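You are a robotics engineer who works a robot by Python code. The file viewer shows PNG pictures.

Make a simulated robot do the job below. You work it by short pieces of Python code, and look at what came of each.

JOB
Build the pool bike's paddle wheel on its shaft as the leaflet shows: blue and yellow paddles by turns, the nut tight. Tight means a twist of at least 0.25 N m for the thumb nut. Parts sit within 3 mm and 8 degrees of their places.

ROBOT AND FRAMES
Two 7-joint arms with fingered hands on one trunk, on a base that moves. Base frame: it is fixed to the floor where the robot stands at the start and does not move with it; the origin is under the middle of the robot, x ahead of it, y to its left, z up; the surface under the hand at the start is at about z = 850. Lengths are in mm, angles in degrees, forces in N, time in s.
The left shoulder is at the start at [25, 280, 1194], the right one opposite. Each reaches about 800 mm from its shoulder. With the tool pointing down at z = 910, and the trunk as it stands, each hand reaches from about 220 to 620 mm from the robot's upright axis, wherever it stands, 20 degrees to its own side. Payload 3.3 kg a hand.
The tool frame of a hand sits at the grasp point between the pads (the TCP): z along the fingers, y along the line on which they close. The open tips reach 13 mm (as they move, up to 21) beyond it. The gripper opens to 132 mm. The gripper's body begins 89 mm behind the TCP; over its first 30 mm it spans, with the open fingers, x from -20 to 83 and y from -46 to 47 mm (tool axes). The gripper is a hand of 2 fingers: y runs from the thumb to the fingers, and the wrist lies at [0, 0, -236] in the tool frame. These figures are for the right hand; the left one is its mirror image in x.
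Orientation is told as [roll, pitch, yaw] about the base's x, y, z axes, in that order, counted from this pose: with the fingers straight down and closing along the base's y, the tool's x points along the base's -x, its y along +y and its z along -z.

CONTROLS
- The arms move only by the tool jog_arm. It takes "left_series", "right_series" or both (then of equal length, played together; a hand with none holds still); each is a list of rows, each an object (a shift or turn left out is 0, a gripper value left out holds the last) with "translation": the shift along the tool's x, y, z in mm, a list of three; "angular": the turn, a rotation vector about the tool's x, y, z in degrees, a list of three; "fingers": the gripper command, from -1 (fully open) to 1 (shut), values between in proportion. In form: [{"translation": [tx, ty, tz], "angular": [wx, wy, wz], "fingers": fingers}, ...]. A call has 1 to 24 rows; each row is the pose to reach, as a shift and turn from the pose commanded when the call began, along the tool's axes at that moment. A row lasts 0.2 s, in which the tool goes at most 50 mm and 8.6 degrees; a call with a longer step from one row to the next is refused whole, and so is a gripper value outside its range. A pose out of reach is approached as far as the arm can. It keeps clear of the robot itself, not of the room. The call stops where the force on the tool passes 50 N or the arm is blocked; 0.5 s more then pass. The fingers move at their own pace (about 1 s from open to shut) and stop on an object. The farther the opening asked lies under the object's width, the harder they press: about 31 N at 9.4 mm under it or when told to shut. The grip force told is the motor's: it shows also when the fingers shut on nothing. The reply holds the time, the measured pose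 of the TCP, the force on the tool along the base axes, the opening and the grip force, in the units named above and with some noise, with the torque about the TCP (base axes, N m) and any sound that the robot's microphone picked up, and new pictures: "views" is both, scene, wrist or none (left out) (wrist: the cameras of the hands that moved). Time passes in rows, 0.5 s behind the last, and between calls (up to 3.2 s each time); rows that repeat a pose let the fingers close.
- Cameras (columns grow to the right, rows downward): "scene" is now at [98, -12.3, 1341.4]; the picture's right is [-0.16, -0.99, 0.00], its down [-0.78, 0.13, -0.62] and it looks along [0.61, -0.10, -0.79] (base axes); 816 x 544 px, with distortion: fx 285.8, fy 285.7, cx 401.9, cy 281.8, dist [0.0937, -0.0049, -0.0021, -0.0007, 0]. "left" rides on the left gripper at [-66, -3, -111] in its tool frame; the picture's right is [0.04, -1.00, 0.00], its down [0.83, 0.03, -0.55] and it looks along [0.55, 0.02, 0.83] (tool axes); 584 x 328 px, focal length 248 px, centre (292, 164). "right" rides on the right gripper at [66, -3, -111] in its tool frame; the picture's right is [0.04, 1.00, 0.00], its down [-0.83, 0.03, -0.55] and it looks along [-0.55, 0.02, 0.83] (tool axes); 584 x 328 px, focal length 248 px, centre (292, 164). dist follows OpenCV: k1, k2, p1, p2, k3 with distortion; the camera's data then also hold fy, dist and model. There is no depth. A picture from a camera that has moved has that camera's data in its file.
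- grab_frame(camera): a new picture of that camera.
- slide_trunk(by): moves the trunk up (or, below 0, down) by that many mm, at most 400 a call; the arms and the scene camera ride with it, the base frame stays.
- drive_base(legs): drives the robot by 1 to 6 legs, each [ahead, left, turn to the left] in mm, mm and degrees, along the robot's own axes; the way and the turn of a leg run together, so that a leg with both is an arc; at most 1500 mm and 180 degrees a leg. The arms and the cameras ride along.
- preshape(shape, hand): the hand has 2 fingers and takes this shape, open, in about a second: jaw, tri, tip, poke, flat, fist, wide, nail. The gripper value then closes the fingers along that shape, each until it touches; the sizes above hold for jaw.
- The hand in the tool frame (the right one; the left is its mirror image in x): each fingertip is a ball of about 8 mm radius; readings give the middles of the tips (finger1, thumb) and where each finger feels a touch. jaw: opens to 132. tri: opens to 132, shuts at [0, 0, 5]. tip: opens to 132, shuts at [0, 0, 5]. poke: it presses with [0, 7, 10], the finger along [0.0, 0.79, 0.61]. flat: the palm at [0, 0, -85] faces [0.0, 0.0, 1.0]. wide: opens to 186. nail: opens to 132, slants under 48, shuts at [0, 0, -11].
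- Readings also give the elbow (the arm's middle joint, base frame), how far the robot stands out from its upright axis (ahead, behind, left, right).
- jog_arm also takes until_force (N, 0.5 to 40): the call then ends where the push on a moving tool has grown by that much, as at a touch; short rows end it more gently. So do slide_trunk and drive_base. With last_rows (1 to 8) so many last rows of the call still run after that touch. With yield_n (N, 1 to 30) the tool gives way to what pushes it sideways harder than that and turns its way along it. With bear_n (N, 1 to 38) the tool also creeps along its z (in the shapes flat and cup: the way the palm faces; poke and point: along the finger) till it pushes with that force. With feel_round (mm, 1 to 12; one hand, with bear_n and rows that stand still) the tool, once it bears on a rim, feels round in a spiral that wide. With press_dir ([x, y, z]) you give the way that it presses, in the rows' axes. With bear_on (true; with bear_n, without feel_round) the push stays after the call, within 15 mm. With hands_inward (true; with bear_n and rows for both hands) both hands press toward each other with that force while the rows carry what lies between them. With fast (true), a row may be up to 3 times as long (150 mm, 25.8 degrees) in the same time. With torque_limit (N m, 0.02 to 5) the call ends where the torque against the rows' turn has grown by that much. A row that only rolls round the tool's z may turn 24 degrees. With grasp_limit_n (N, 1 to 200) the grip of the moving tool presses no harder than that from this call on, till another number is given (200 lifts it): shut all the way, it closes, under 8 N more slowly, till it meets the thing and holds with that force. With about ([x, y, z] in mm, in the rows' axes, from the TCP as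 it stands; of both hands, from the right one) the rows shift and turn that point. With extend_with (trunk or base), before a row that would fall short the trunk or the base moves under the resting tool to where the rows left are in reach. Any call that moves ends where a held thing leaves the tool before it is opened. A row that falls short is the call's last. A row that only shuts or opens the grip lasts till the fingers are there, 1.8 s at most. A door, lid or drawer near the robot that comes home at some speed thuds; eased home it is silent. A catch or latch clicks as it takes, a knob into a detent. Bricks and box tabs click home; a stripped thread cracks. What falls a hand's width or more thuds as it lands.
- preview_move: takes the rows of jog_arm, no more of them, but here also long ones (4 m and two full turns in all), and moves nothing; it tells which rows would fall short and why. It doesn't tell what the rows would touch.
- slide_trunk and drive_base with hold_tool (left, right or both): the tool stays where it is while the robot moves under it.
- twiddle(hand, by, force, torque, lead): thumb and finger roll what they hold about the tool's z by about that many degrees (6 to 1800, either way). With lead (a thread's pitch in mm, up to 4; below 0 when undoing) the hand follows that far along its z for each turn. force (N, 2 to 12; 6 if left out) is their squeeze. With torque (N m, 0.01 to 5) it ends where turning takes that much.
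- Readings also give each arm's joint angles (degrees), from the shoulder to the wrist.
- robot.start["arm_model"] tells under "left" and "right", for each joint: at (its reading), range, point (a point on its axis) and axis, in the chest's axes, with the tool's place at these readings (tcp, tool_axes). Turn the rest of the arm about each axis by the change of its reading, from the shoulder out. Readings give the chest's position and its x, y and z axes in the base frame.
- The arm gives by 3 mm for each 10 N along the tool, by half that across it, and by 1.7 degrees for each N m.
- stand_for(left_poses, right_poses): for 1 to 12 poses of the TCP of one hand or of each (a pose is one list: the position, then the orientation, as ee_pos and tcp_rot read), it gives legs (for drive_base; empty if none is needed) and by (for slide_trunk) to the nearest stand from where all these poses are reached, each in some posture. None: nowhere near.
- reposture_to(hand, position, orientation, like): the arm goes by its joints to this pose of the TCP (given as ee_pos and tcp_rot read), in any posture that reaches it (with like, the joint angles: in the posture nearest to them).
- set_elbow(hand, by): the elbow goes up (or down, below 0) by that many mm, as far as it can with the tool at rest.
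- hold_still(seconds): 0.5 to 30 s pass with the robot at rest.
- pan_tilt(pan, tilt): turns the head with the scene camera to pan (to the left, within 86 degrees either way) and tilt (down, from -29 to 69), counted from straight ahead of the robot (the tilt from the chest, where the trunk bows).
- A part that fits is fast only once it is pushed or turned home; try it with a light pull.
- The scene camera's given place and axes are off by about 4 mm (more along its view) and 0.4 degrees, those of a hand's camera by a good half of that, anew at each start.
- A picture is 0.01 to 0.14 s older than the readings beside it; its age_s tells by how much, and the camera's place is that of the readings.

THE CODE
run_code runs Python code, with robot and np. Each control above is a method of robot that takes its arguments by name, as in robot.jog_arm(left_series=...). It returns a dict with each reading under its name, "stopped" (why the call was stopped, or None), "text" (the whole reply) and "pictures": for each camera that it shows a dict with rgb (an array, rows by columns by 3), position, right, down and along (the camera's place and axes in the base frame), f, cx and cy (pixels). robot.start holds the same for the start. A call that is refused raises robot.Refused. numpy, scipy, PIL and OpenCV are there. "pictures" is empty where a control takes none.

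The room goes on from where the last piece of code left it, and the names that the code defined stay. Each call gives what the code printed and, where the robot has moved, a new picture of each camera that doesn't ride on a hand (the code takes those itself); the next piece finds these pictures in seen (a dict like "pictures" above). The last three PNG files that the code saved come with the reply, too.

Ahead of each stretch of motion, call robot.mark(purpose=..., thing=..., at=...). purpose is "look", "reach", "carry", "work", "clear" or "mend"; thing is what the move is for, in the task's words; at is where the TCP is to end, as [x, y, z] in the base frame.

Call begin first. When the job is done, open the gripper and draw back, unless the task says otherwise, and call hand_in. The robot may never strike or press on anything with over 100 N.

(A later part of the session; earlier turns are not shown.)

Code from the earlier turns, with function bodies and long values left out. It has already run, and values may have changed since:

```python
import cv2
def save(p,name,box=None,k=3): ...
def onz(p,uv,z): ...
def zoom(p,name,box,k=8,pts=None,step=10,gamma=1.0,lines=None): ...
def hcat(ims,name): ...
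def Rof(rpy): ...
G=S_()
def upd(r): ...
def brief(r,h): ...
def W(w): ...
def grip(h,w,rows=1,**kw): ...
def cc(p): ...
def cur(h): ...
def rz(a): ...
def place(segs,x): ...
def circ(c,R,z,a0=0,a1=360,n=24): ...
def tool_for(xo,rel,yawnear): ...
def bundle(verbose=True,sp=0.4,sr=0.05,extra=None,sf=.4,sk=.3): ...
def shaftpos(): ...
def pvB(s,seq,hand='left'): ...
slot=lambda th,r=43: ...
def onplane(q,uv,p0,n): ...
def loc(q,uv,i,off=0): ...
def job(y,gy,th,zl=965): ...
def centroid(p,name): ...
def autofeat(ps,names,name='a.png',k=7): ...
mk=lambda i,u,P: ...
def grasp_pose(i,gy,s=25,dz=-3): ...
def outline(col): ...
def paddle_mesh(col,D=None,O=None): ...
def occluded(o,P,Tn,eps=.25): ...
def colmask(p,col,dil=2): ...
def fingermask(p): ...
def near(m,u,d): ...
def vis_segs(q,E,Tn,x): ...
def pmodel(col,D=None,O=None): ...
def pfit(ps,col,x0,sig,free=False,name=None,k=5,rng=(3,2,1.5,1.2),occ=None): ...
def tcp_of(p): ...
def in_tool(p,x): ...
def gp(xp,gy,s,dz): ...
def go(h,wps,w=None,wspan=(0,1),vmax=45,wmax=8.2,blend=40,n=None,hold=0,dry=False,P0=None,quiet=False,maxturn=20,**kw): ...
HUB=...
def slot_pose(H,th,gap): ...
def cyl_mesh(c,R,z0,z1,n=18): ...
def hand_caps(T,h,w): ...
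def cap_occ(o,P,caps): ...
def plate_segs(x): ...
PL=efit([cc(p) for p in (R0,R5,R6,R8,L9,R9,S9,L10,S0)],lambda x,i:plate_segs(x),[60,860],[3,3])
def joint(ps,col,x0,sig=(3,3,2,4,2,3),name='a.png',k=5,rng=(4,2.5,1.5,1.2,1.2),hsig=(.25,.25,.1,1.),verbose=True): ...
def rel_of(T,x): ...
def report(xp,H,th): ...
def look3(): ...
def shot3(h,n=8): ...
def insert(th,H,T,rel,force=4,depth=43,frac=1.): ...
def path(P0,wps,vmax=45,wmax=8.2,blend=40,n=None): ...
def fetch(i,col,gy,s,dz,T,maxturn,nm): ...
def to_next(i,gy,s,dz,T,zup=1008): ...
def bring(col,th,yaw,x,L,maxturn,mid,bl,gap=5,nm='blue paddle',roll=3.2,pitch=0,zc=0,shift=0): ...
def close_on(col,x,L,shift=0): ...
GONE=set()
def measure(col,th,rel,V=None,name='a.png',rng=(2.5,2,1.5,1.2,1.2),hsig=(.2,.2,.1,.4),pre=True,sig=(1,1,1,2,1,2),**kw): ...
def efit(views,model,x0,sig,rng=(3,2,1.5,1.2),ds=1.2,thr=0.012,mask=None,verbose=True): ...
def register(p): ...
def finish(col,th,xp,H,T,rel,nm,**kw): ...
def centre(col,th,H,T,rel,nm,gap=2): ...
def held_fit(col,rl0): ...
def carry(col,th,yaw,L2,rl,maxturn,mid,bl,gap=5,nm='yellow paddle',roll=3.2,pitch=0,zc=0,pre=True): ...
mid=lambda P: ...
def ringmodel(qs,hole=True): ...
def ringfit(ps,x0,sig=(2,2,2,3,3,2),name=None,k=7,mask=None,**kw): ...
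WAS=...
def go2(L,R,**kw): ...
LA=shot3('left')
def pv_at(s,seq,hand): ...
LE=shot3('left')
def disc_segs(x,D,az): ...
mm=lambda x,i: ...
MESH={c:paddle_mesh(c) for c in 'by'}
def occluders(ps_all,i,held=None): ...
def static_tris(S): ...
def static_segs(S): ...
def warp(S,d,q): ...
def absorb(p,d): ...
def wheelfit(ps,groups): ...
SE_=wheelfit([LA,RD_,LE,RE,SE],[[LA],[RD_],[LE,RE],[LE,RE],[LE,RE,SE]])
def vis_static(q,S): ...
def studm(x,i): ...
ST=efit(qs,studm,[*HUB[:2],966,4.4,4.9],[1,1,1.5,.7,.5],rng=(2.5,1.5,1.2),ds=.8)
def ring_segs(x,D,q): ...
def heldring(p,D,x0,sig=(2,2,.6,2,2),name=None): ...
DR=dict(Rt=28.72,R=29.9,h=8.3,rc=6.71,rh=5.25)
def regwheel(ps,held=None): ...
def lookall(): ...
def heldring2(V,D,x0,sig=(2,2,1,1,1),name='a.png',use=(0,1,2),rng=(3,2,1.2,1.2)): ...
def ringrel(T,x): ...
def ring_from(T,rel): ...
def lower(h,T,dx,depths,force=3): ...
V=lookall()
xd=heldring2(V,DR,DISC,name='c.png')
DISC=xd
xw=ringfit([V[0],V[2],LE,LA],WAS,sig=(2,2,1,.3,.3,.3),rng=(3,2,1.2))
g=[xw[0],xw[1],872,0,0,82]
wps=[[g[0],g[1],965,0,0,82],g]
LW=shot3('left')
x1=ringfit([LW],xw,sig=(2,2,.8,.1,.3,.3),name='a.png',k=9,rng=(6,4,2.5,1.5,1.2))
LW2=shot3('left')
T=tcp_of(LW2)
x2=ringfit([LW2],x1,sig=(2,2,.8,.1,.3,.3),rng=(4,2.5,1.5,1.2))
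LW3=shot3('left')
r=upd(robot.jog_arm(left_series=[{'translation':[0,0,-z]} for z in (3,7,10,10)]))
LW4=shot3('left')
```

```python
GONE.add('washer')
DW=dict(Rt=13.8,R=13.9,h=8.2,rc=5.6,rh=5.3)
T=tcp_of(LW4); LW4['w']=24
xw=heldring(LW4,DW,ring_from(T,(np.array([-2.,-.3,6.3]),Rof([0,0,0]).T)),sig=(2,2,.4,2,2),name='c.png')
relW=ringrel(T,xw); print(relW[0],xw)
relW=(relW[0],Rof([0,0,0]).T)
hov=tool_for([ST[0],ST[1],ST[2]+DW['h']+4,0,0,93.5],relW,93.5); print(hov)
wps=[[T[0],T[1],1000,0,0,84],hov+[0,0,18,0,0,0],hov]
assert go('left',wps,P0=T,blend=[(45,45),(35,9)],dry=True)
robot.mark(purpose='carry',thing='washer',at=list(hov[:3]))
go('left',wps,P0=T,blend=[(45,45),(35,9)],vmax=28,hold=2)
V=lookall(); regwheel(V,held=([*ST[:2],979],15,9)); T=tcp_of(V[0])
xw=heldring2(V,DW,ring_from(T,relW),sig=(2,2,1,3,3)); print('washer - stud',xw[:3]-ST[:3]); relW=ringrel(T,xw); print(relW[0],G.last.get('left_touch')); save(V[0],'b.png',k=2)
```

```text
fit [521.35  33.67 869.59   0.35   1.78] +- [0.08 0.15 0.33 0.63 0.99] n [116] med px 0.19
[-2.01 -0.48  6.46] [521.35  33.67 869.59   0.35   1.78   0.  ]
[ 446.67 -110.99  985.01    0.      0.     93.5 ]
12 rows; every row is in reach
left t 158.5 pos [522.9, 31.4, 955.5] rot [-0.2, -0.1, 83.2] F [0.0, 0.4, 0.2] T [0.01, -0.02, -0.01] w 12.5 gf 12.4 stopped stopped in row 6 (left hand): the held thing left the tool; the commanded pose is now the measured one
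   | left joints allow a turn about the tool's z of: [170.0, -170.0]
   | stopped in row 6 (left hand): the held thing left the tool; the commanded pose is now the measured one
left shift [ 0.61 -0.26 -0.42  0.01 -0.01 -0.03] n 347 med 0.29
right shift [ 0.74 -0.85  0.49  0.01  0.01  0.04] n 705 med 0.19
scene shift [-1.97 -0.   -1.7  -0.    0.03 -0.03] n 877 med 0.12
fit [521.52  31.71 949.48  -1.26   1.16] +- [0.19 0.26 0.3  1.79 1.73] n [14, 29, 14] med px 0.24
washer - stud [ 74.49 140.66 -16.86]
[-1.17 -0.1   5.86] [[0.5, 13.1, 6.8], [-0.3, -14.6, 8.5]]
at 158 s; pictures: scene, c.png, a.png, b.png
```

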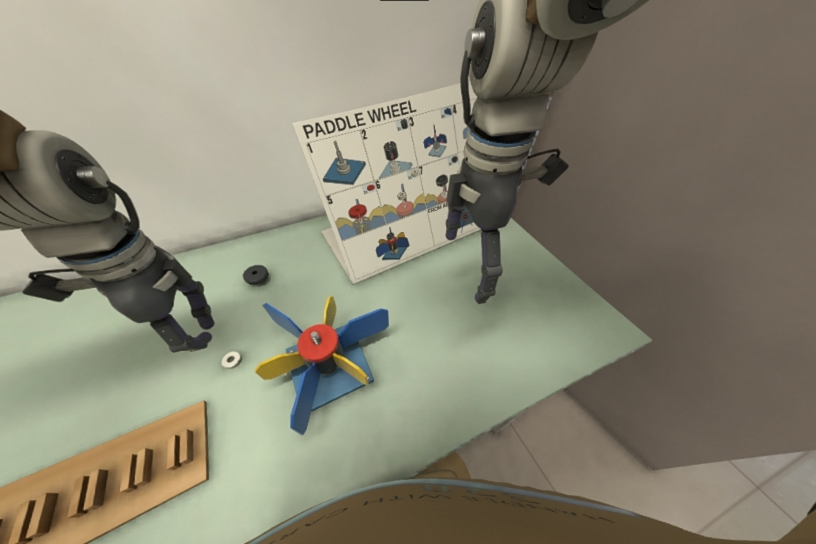

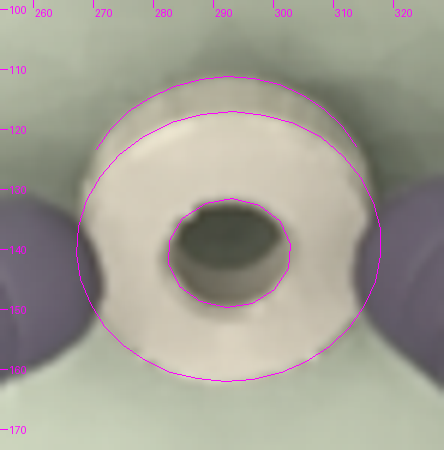

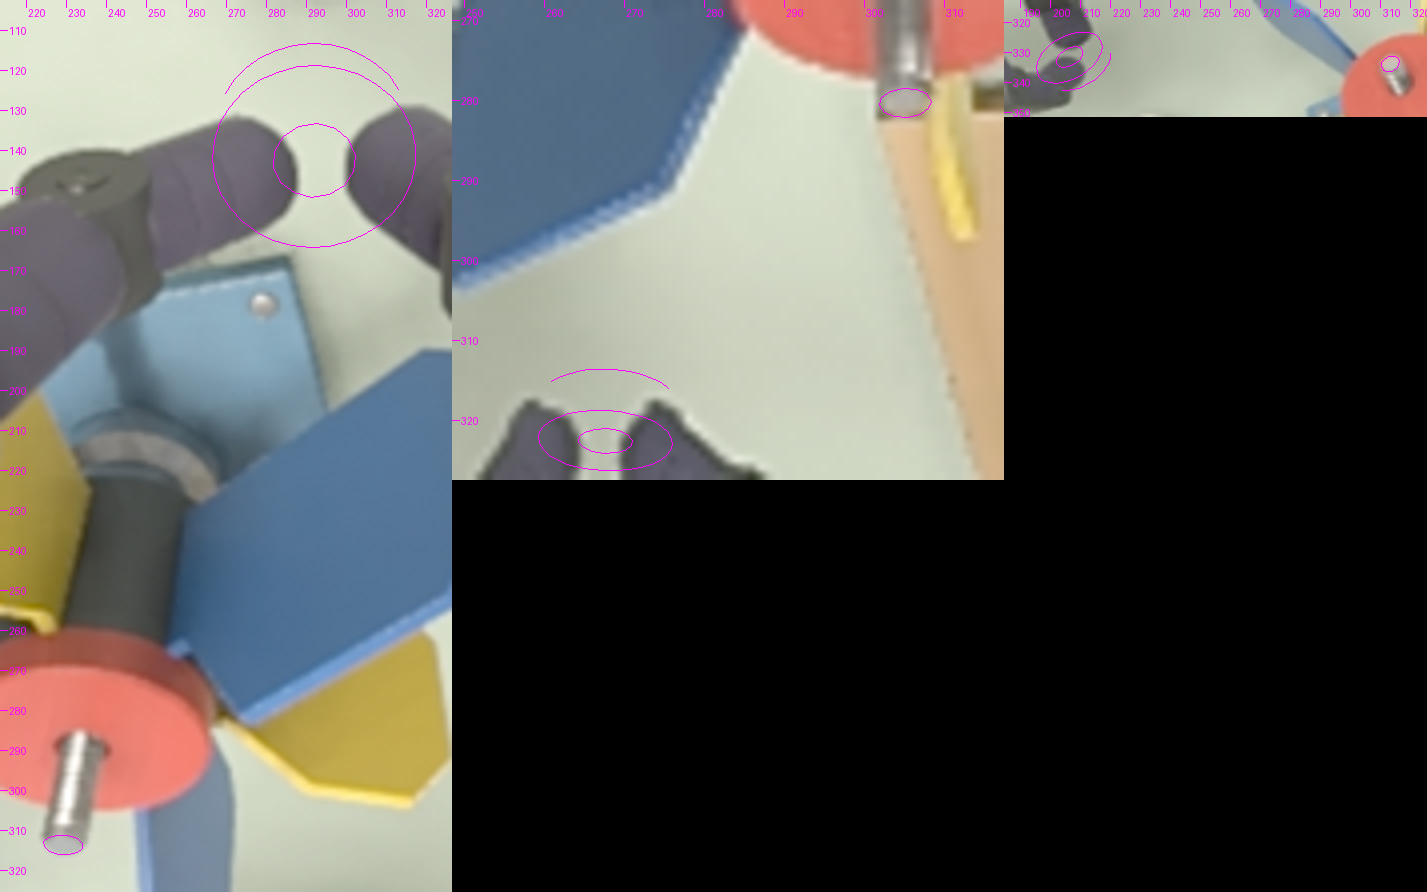

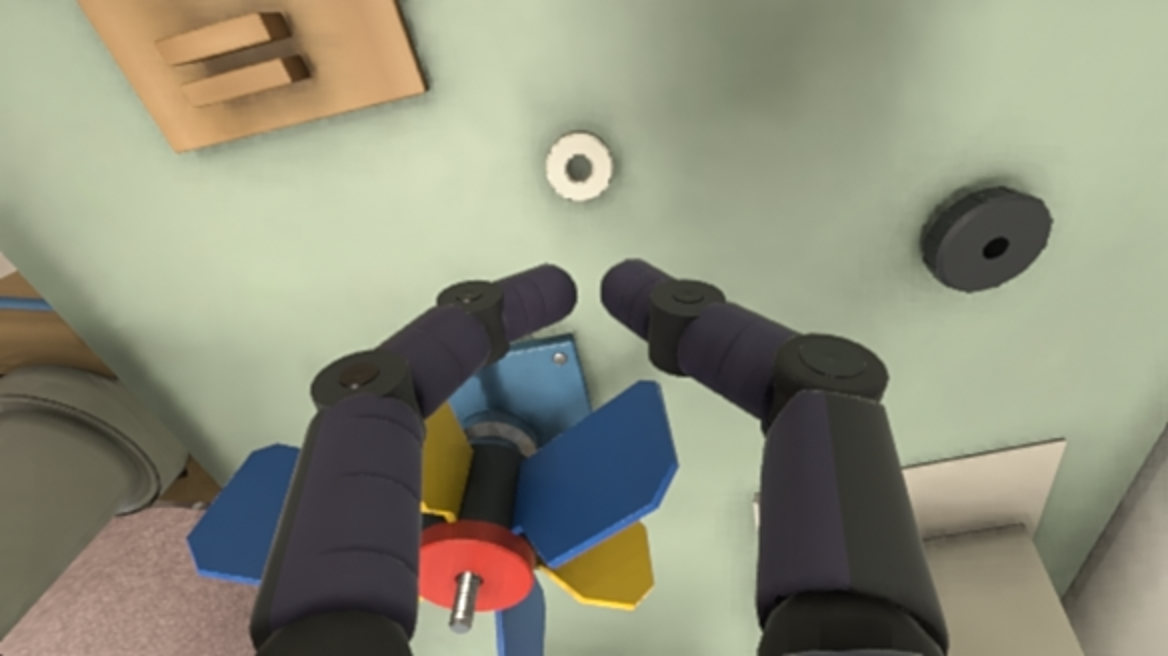

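```python
xw=ringfit([V[0],V[2]],np.r_[onz(cc(V[0]),(289.3,83.8),858.8),WAS[3:]],sig=(2,2,.5,.3,.3,.3),rng=(3,2,1.2))
g=[xw[0],xw[1],885,0,0,83]
robot.mark(purpose='mend',thing='washer',at=g[:3])
r=upd(robot.preshape(shape='nail',hand='left')); brief(r,'left'); print(r['left_fingertips']); G.f['left']=-1.
go('left',[g],P0=cur('left'),w=39,vmax=20,wspan=(0,.7),hold=2,grasp_limit_n=5); print(G.last['left_fingertips'])
LW=shot3('left'); save(LW,'b.png',k=2); SW=shot3('scene'); zoom(SW,'c.png',(130,280,290,410),7,gamma=.7)
x1=ringfit([LW],xw,sig=(2,2,.8,.1,.3,.3),name='a.png',k=9,rng=(6,4,2.5,1.5,1.2)); T=tcp_of(LW); print(T,Rof(T[3:]).T@(x1[:3]-T[:3]))
```

```text
fit [520.59  38.64 858.96  13.82   8.05   5.6 ] +- [0.06 0.06 0.15 0.05 0.24 0.08] n [138, 163] med px 0.11
left t 159.4 pos [522.7, 31.9, 955.4] rot [-0.2, -0.1, 83.2] F [0.2, -0.7, -0.2] T [0.0, 0.01, -0.03] w 122.6 gf 0.1 stopped None
[[0.7, 72.3, 6.0], [-0.3, -71.7, 6.1]]
left t 161.6 pos [521.3, 38.3, 885.2] rot [-0.2, -0.1, 83.2] F [0.5, 0.1, -1.1] T [-0.02, -0.01, 0.01] w 44.2 gf 0.0 stopped None
   | left joints allow a turn about the tool's z of: [170.0, -170.0]
[[0.2, 27.0, -11.0], [-0.6, -34.1, -6.0]]
fit [520.32  39.36 859.49  13.92   7.81   5.58] +- [0.06 0.29 0.63 0.07 0.25 0.08] n [163] med px 0.11
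[519.26  38.2  886.15  -0.27  -0.07  83.17] [-1.24 -0.79 26.66]
at 162 s; pictures: scene, b.png, c.png, a.png
```

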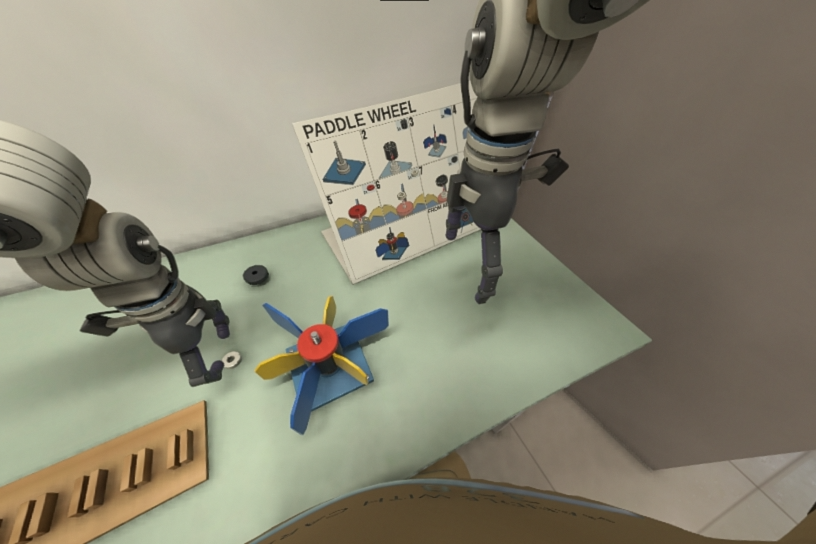

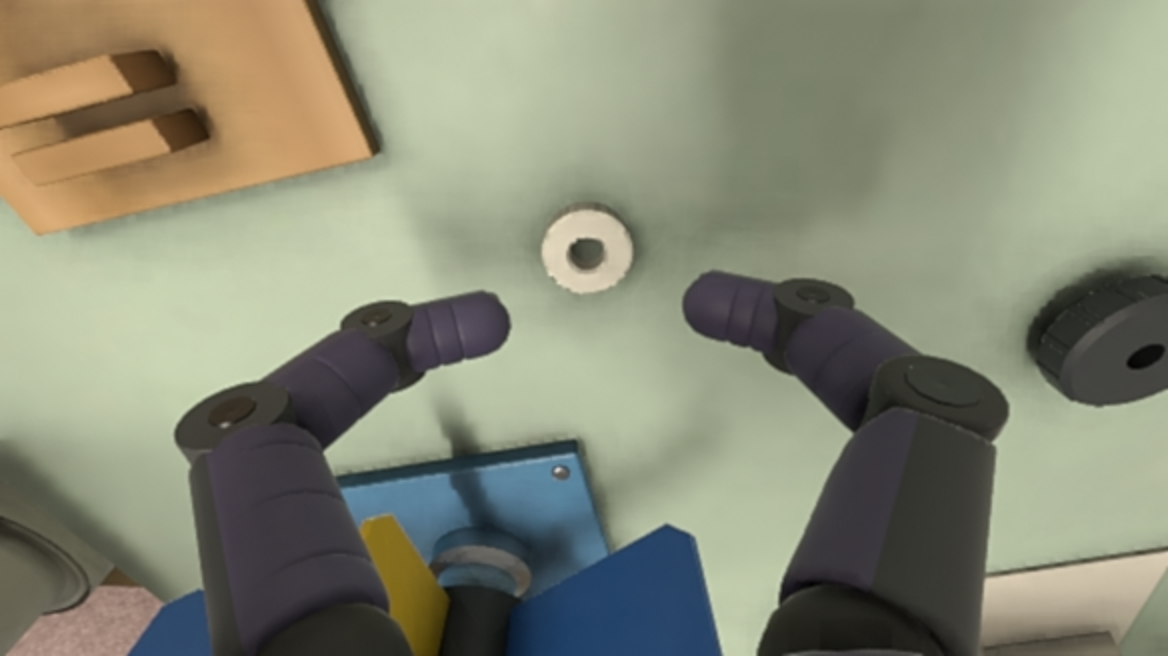

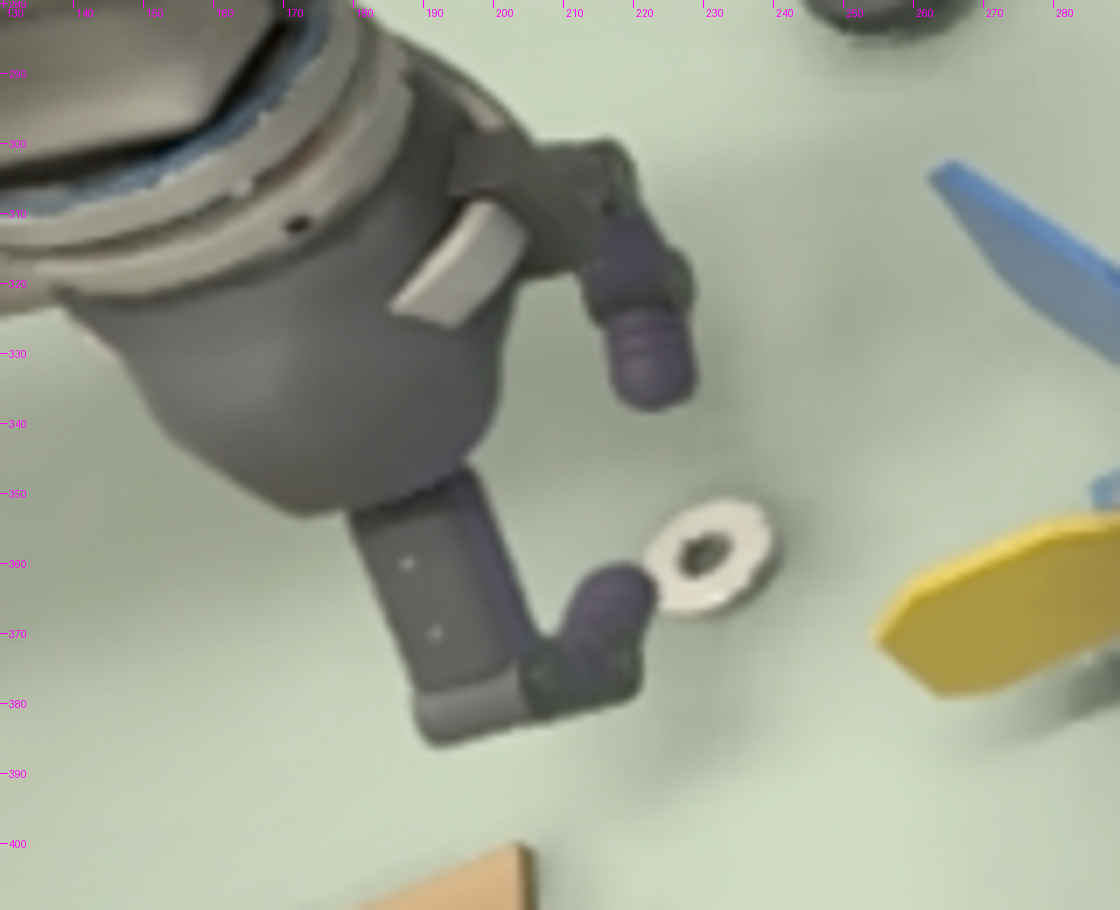

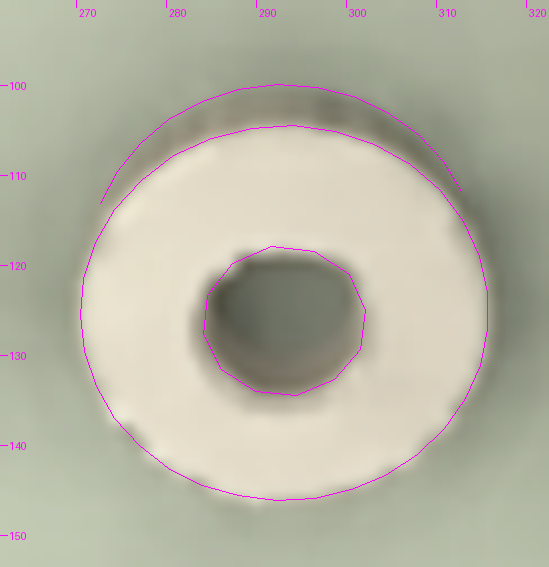

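```python
robot.mark(purpose='mend',thing='washer',at=[520,39,858])
r=upd(robot.jog_arm(left_series=[{'translation':[-1.2*k,1.2*k,27*k],'fingers':W(36)} for k in (.3,.6,.85,1,1)])); G.f['left']=W(36); brief(r,'left'); print(r['left_fingertips'],r.get('left_touch'))
LW=shot3('left'); zoom(LW,'b.png',(170,90,420,210),5,gamma=.7); SW=shot3('scene'); zoom(SW,'c.png',(170,300,290,410),8,gamma=.7)
x1=ringfit([LW],xw,sig=(2,2,.8,.1,.3,.3),rng=(6,4,2.5,1.5,1.2)); T=tcp_of(LW); print(T,Rof(T[3:]).T@(x1[:3]-T[:3]))
```

```text
left t 162.8 pos [519.0, 38.3, 857.0] rot [-0.2, -0.1, 83.2] F [-0.1, -0.3, -0.4] T [-0.01, -0.02, 0.03] w 36.5 gf 0.1 stopped None
   | left joints allow a turn about the tool's z of: [170.0, -170.0]
[[-0.2, 26.3, -10.2], [0.0, -27.3, -11.0]] None
fit [521.14  39.36 859.12  13.86   7.85   5.52] +- [0.06 0.33 0.57 0.07 0.24 0.07] n [161] med px 0.1
[518.38  38.11 858.12  -0.25  -0.17  83.21] [-1.57 -2.59 -0.98]
at 163 s; pictures: scene, b.png, c.png
```

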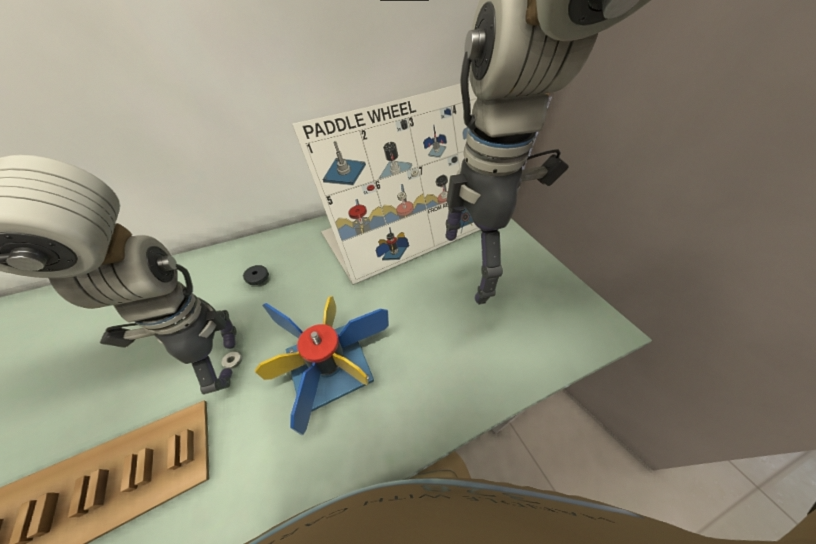

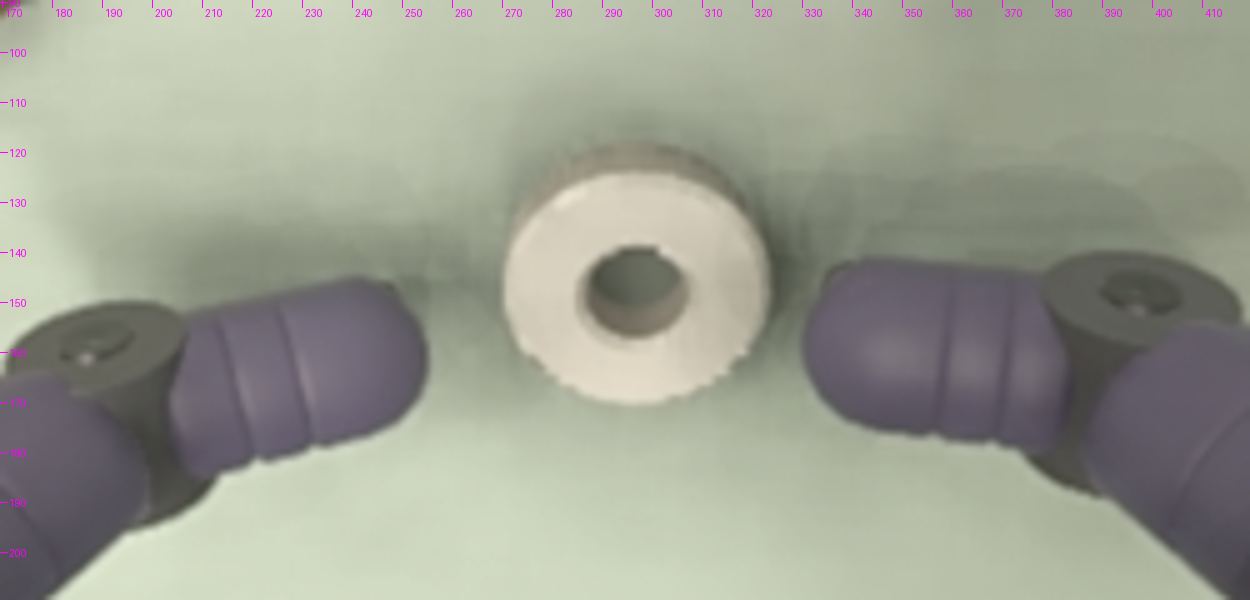

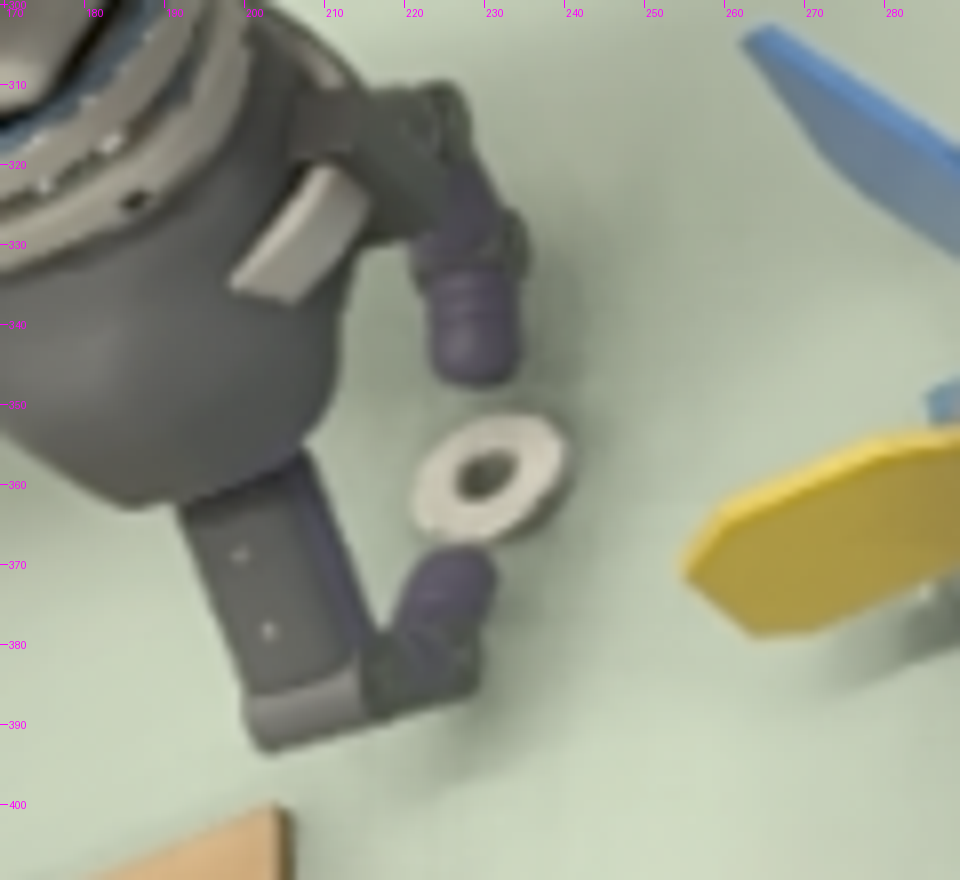

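```python
robot.mark(purpose='mend',thing='washer',at=[520.5,38.5,849])
r=upd(robot.jog_arm(left_series=[{'translation':[-.2,-2,3]}]+[{'translation':[-.2,-2,4]}]*6,bear_n=3)); brief(r,'left'); print(r['left_fingertips'],r.get('left_touch'),r.get('left_mean force'))
LW=shot3('left'); x1=ringfit([LW],xw,sig=(2,2,.8,.1,.3,.3),rng=(6,4,2.5,1.5,1.2)); T=tcp_of(LW); t=Rof(T[3:]).T@(x1[:3]-T[:3]); print(T,t)
if r['left_wrist_force'][2]>1.5 and abs(t[1]+.5)<2 and abs(t[0]+1.2)<2.5:
    r=upd(robot.jog_arm(left_series=[{'fingers':1.}]*3,bear_n=3,grasp_limit_n=5)); G.f['left']=1.; brief(r,'left'); print(r['left_fingertips'],r.get('left_touch'))
LW5=shot3('left'); hcat([zoom(p,None,(220,110,365,200),6,gamma=.7) for p in (LW,LW5)],'b.png'); SW=shot3('scene'); zoom(SW,'c.png',(170,300,290,410),8,gamma=.7)
```

```text
left t 164.4 pos [520.7, 38.7, 848.1] rot [-0.3, -0.1, 83.2] F [0.1, 0.0, 0.7] T [-0.05, 0.01, 0.01] w 36.5 gf 0.0 stopped None
   | left joints allow a turn about the tool's z of: [170.0, -180.0]
[[-0.2, 26.3, -10.2], [0.0, -27.3, -11.0]] [[1.0, 22.2, -2.9], None] [-0.21, 0.12, 0.04]
fit [520.46  40.94 857.96  13.75   7.74   5.54] +- [0.06 0.34 0.54 0.07 0.2  0.07] n [163] med px 0.17
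[520.13  39.59 847.09  -0.28  -0.12  83.21] [ -1.4   -0.22 -10.86]
at 164 s; pictures: scene, b.png, c.png
```

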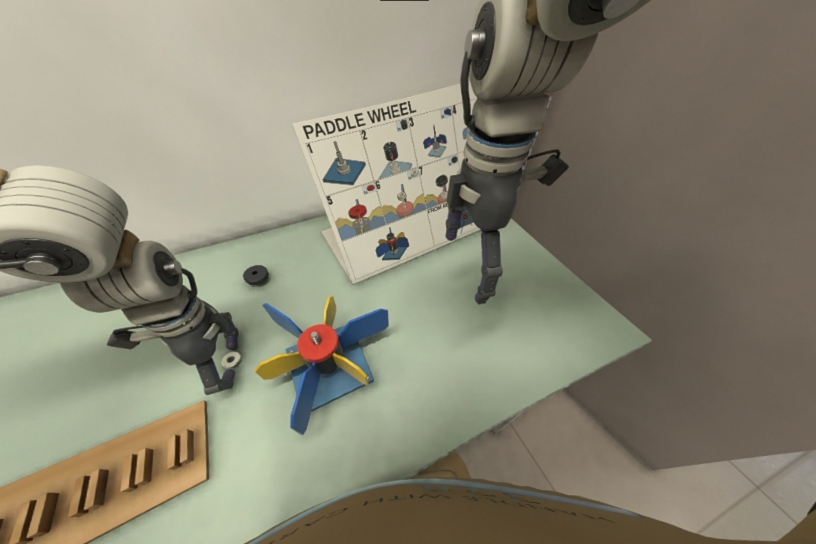

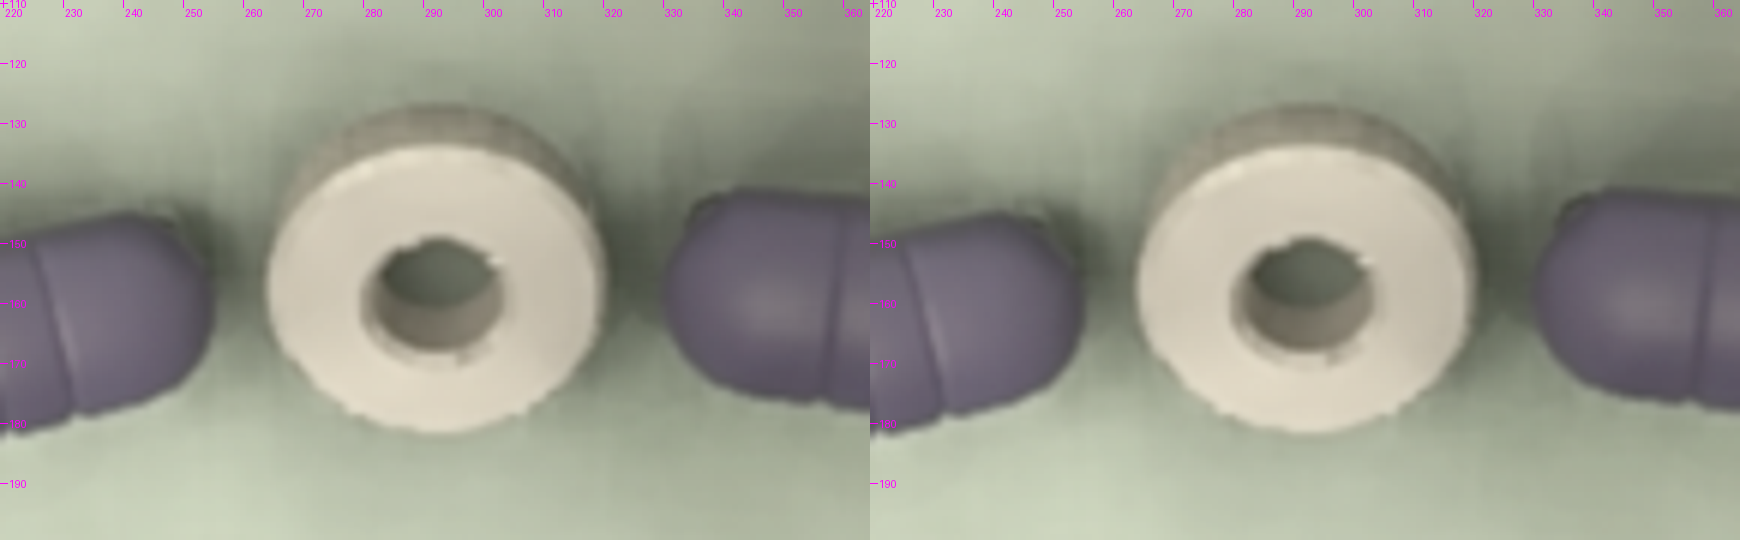

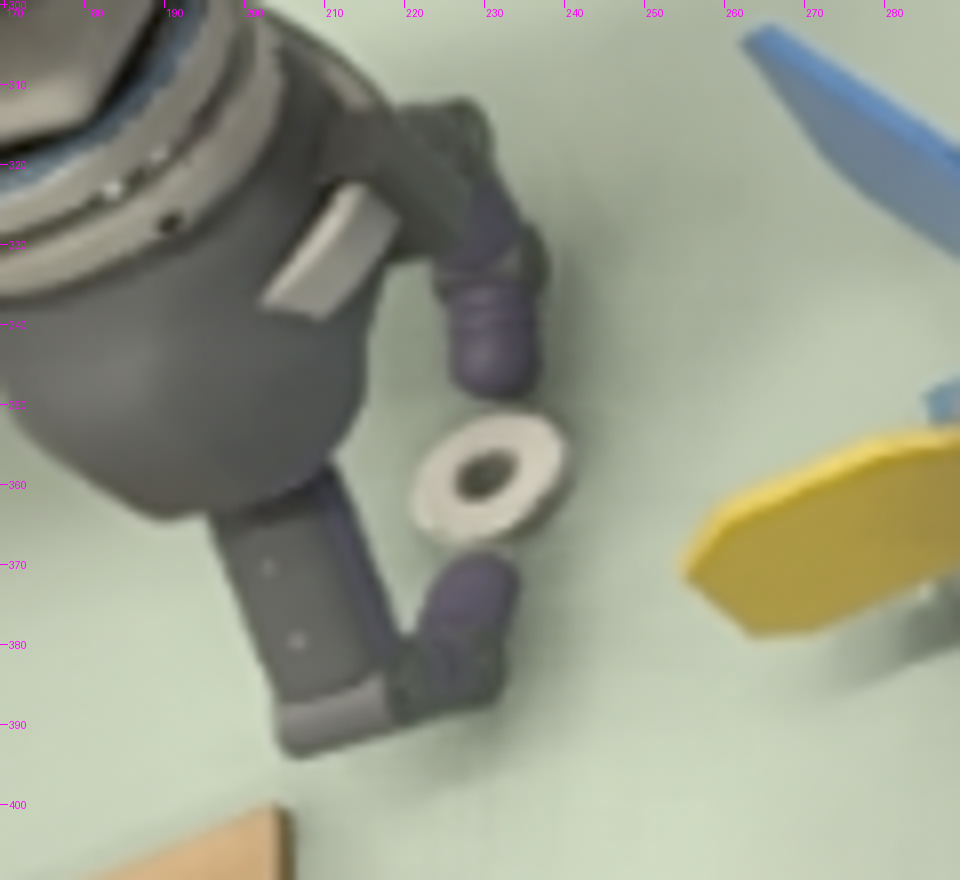

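```python
r=upd(robot.jog_arm(left_series=[{}]*3+[{'fingers':1.}]*3,bear_n=3,grasp_limit_n=5)); G.f['left']=1.; brief(r,'left'); print(r['left_fingertips'],r.get('left_touch'))
LW5=shot3('left'); hcat([zoom(p,None,(220,110,365,200),6,gamma=.7) for p in (LW,LW5)],'b.png')
x1=ringfit([LW5],xw,sig=(2,2,.8,.1,.3,.3),rng=(4,2.5,1.5,1.2)); T=tcp_of(LW5); t=Rof(T[3:]).T@(x1[:3]-T[:3]); print(T,t)
```

```text
left t 166.1 pos [521.3, 39.8, 845.8] rot [-0.2, -0.1, 83.2] F [-0.6, 0.8, 2.7] T [-0.01, 0.0, 0.0] w 26.3 gf 4.8 stopped None
   | left joints allow a turn about the tool's z of: [170.0, -180.0]
[[0.0, 19.6, -11.6], [0.0, -21.6, -12.8]] [[-1.3, 15.4, -10.5], [-0.7, -17.7, -8.6]]
fit [522.4   40.3  858.7   13.82   7.86   5.57] +- [0.07 0.34 0.54 0.08 0.21 0.07] n [153] med px 0.17
[521.02  39.19 846.6   -0.23  -0.11  83.19] [ -1.29  -1.29 -12.1 ]
at 166 s; pictures: scene, b.png
```

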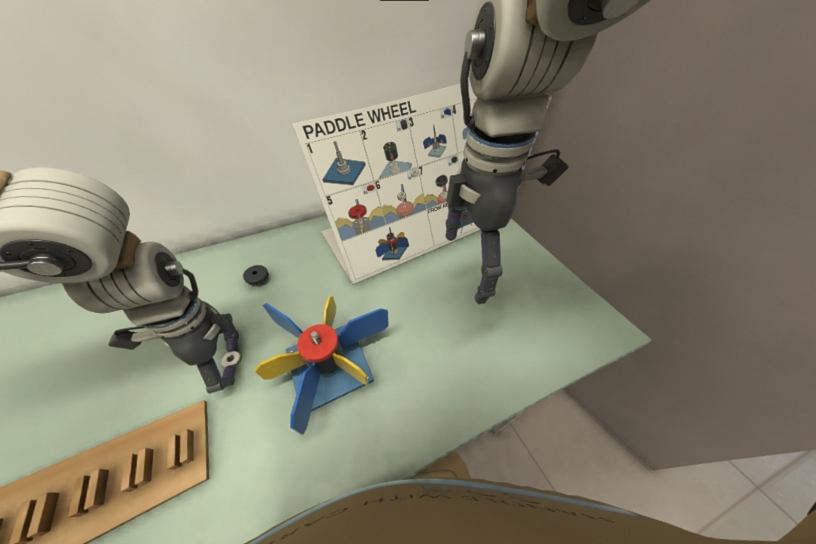

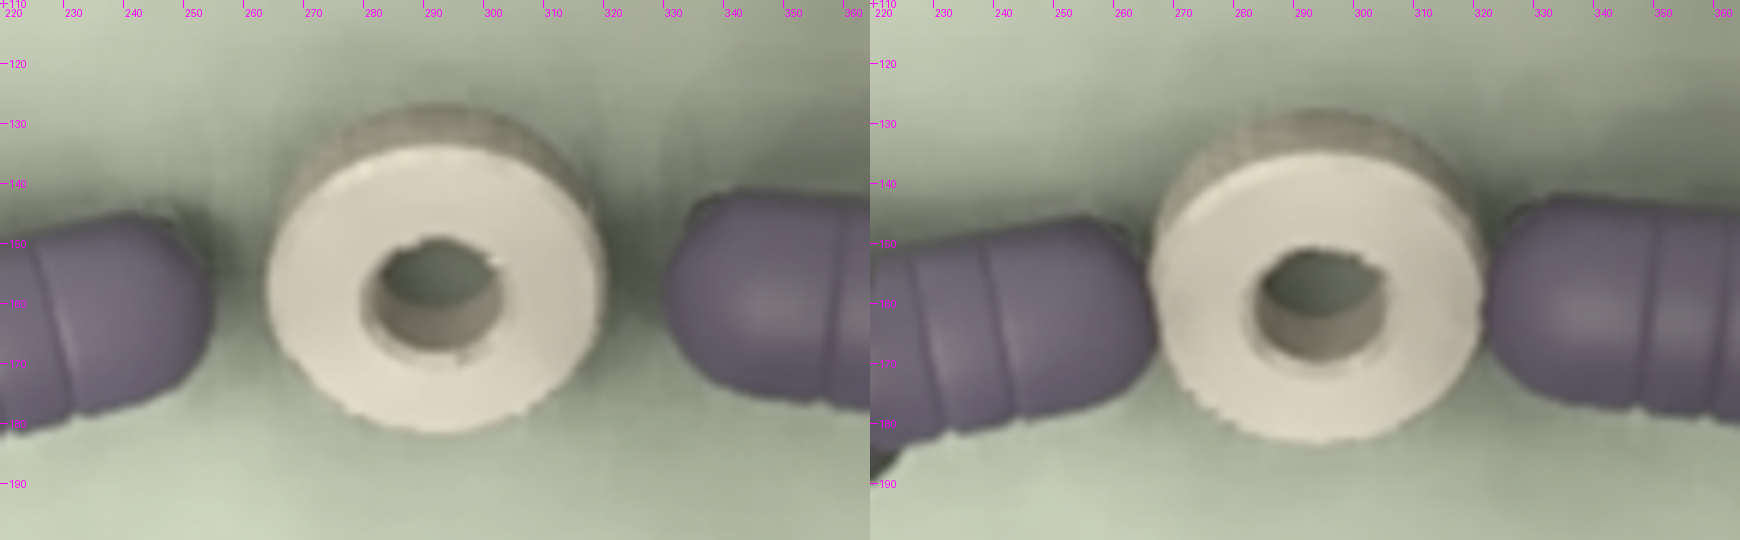

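```python
robot.mark(purpose='carry',thing='washer',at=[521,39,858])
r=upd(robot.jog_arm(left_series=[{'translation':[0,0,-z]} for z in (6,12,12,12)])); brief(r,'left'); print(r.get('left_touch'),r['left_fingertips'])
LW6=shot3('left'); hcat([zoom(p,None,(235,110,355,200),7,gamma=.7) for p in (LW5,LW6)],'b.png')
T=tcp_of(LW6); x1=ringfit([LW6],np.r_[T[:3]+Rof(T[3:])@t,WAS[3:]],sig=(2,2,1,.03,.1,.3),rng=(4,2.5,1.5,1.2)); print(Rof(T[3:]).T@(x1[:3]-T[:3]))
```

```text
left t 167.3 pos [521.7, 38.0, 857.6] rot [-0.2, -0.1, 83.2] F [0.9, 0.1, -0.1] T [-0.04, 0.0, 0.02] w 24.6 gf 4.7 stopped None
   | left joints allow a turn about the tool's z of: [170.0, -180.0]
[[-1.0, 13.3, -11.4], [0.9, -15.5, -10.8]] [[-0.5, 19.6, -11.6], [0.6, -21.1, -11.9]]
fit [522.54  40.44 869.01  13.84   8.04   5.58] +- [0.06 0.21 0.38 0.03 0.09 0.07] n [156] med px 0.17
[ -1.48  -0.93 -11.63]
at 167 s; pictures: scene, b.png
```

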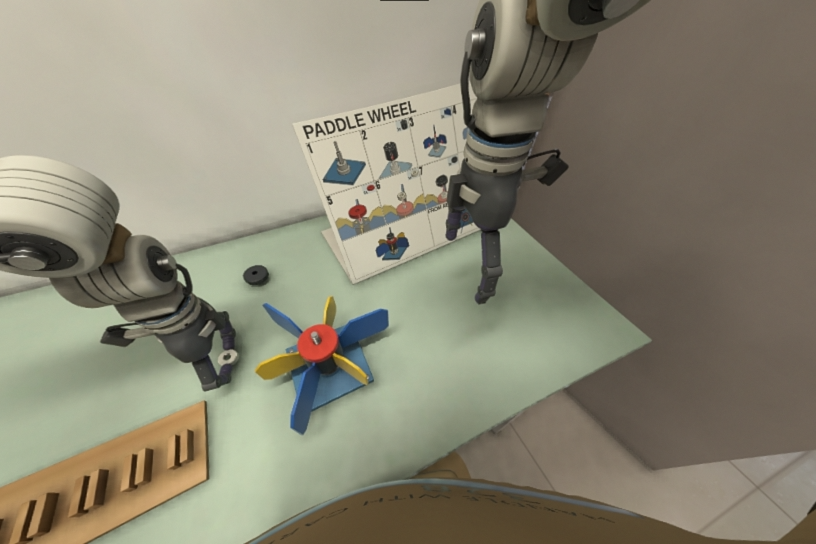

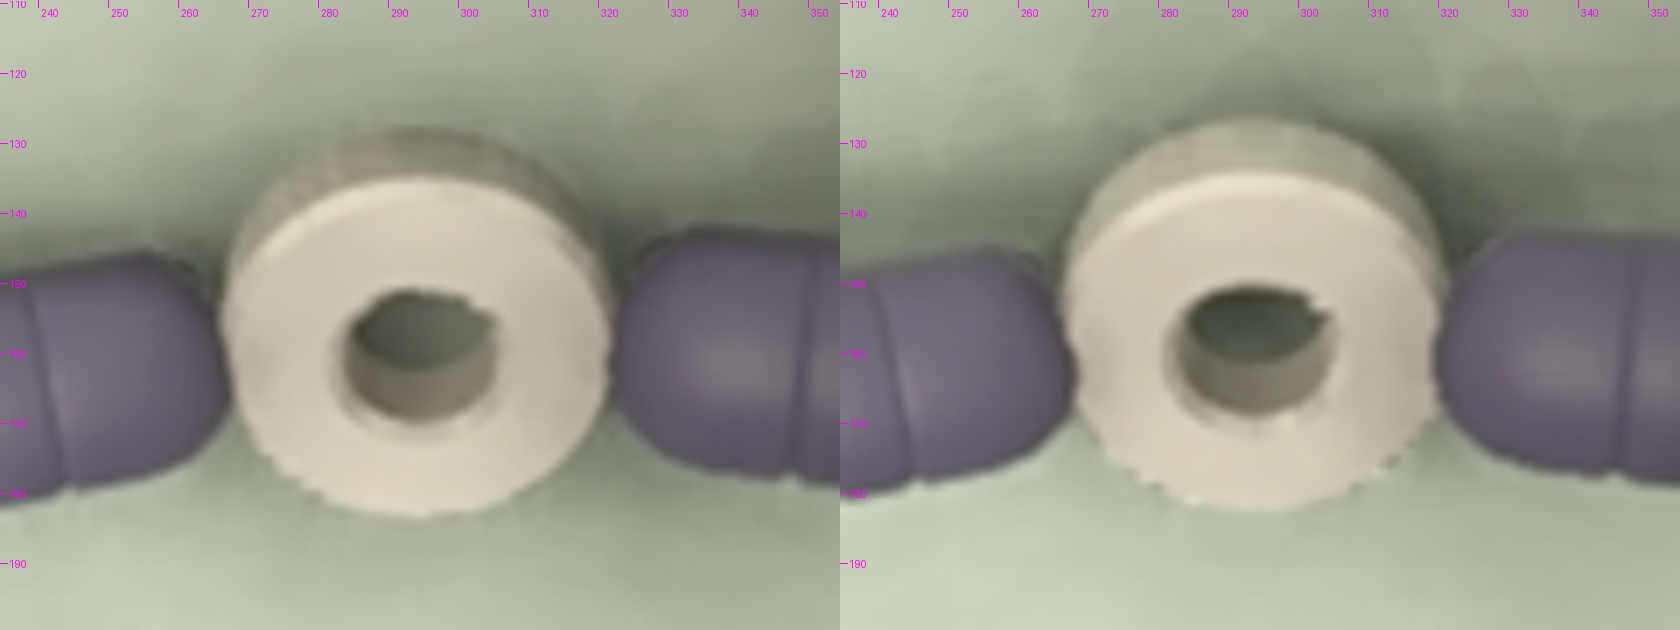

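```python
robot.mark(purpose='mend',thing='washer',at=[521,39,858])
r=upd(robot.hold_still(seconds=2)); brief(r,'left'); print(r.get('left_touch'),r['left_fingertips'])
LW7=shot3('left'); hcat([zoom(p,None,(235,110,355,200),7,gamma=.7) for p in (LW6,LW7)],'b.png')
T=tcp_of(LW7); x1=ringfit([LW7],np.r_[T[:3]+Rof(T[3:])@t,WAS[3:]],sig=(2,2,1,.03,.1,.3),rng=(4,2.5,1.5,1.2)); print(Rof(T[3:]).T@(x1[:3]-T[:3]))
a=cv2.cvtColor(LW6['rgb'][132:186,268:320],cv2.COLOR_RGB2GRAY).astype(np.float32); b=cv2.cvtColor(LW7['rgb'][132:186,268:320],cv2.COLOR_RGB2GRAY).astype(np.float32)
print(cv2.findTransformECC(a,b,np.eye(2,3,dtype=np.float32),cv2.MOTION_AFFINE,(3,100,1e-6),None,1)[1].round(3).tolist())
```

```text
left t 169.3 pos [521.7, 38.0, 857.5] rot [-0.2, -0.1, 83.2] F [0.1, -0.2, -0.4] T [0.02, -0.01, -0.01] w 23.8 gf 5.1 stopped None
[[-1.6, 13.2, -10.7], [1.5, -14.6, -11.3]] [[-0.5, 19.6, -11.6], [0.6, -21.1, -11.9]]
fit [522.64  40.38 868.96  13.84   8.05   5.54] +- [0.06 0.21 0.38 0.03 0.09 0.07] n [152] med px 0.17
[ -1.54  -1.03 -11.58]
[[1.003000020980835, 0.010999999940395355, -0.10499999672174454], [-0.010999999940395355, 0.996999979019165, 0.13899999856948853]]
at 169 s; pictures: scene, b.png
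```

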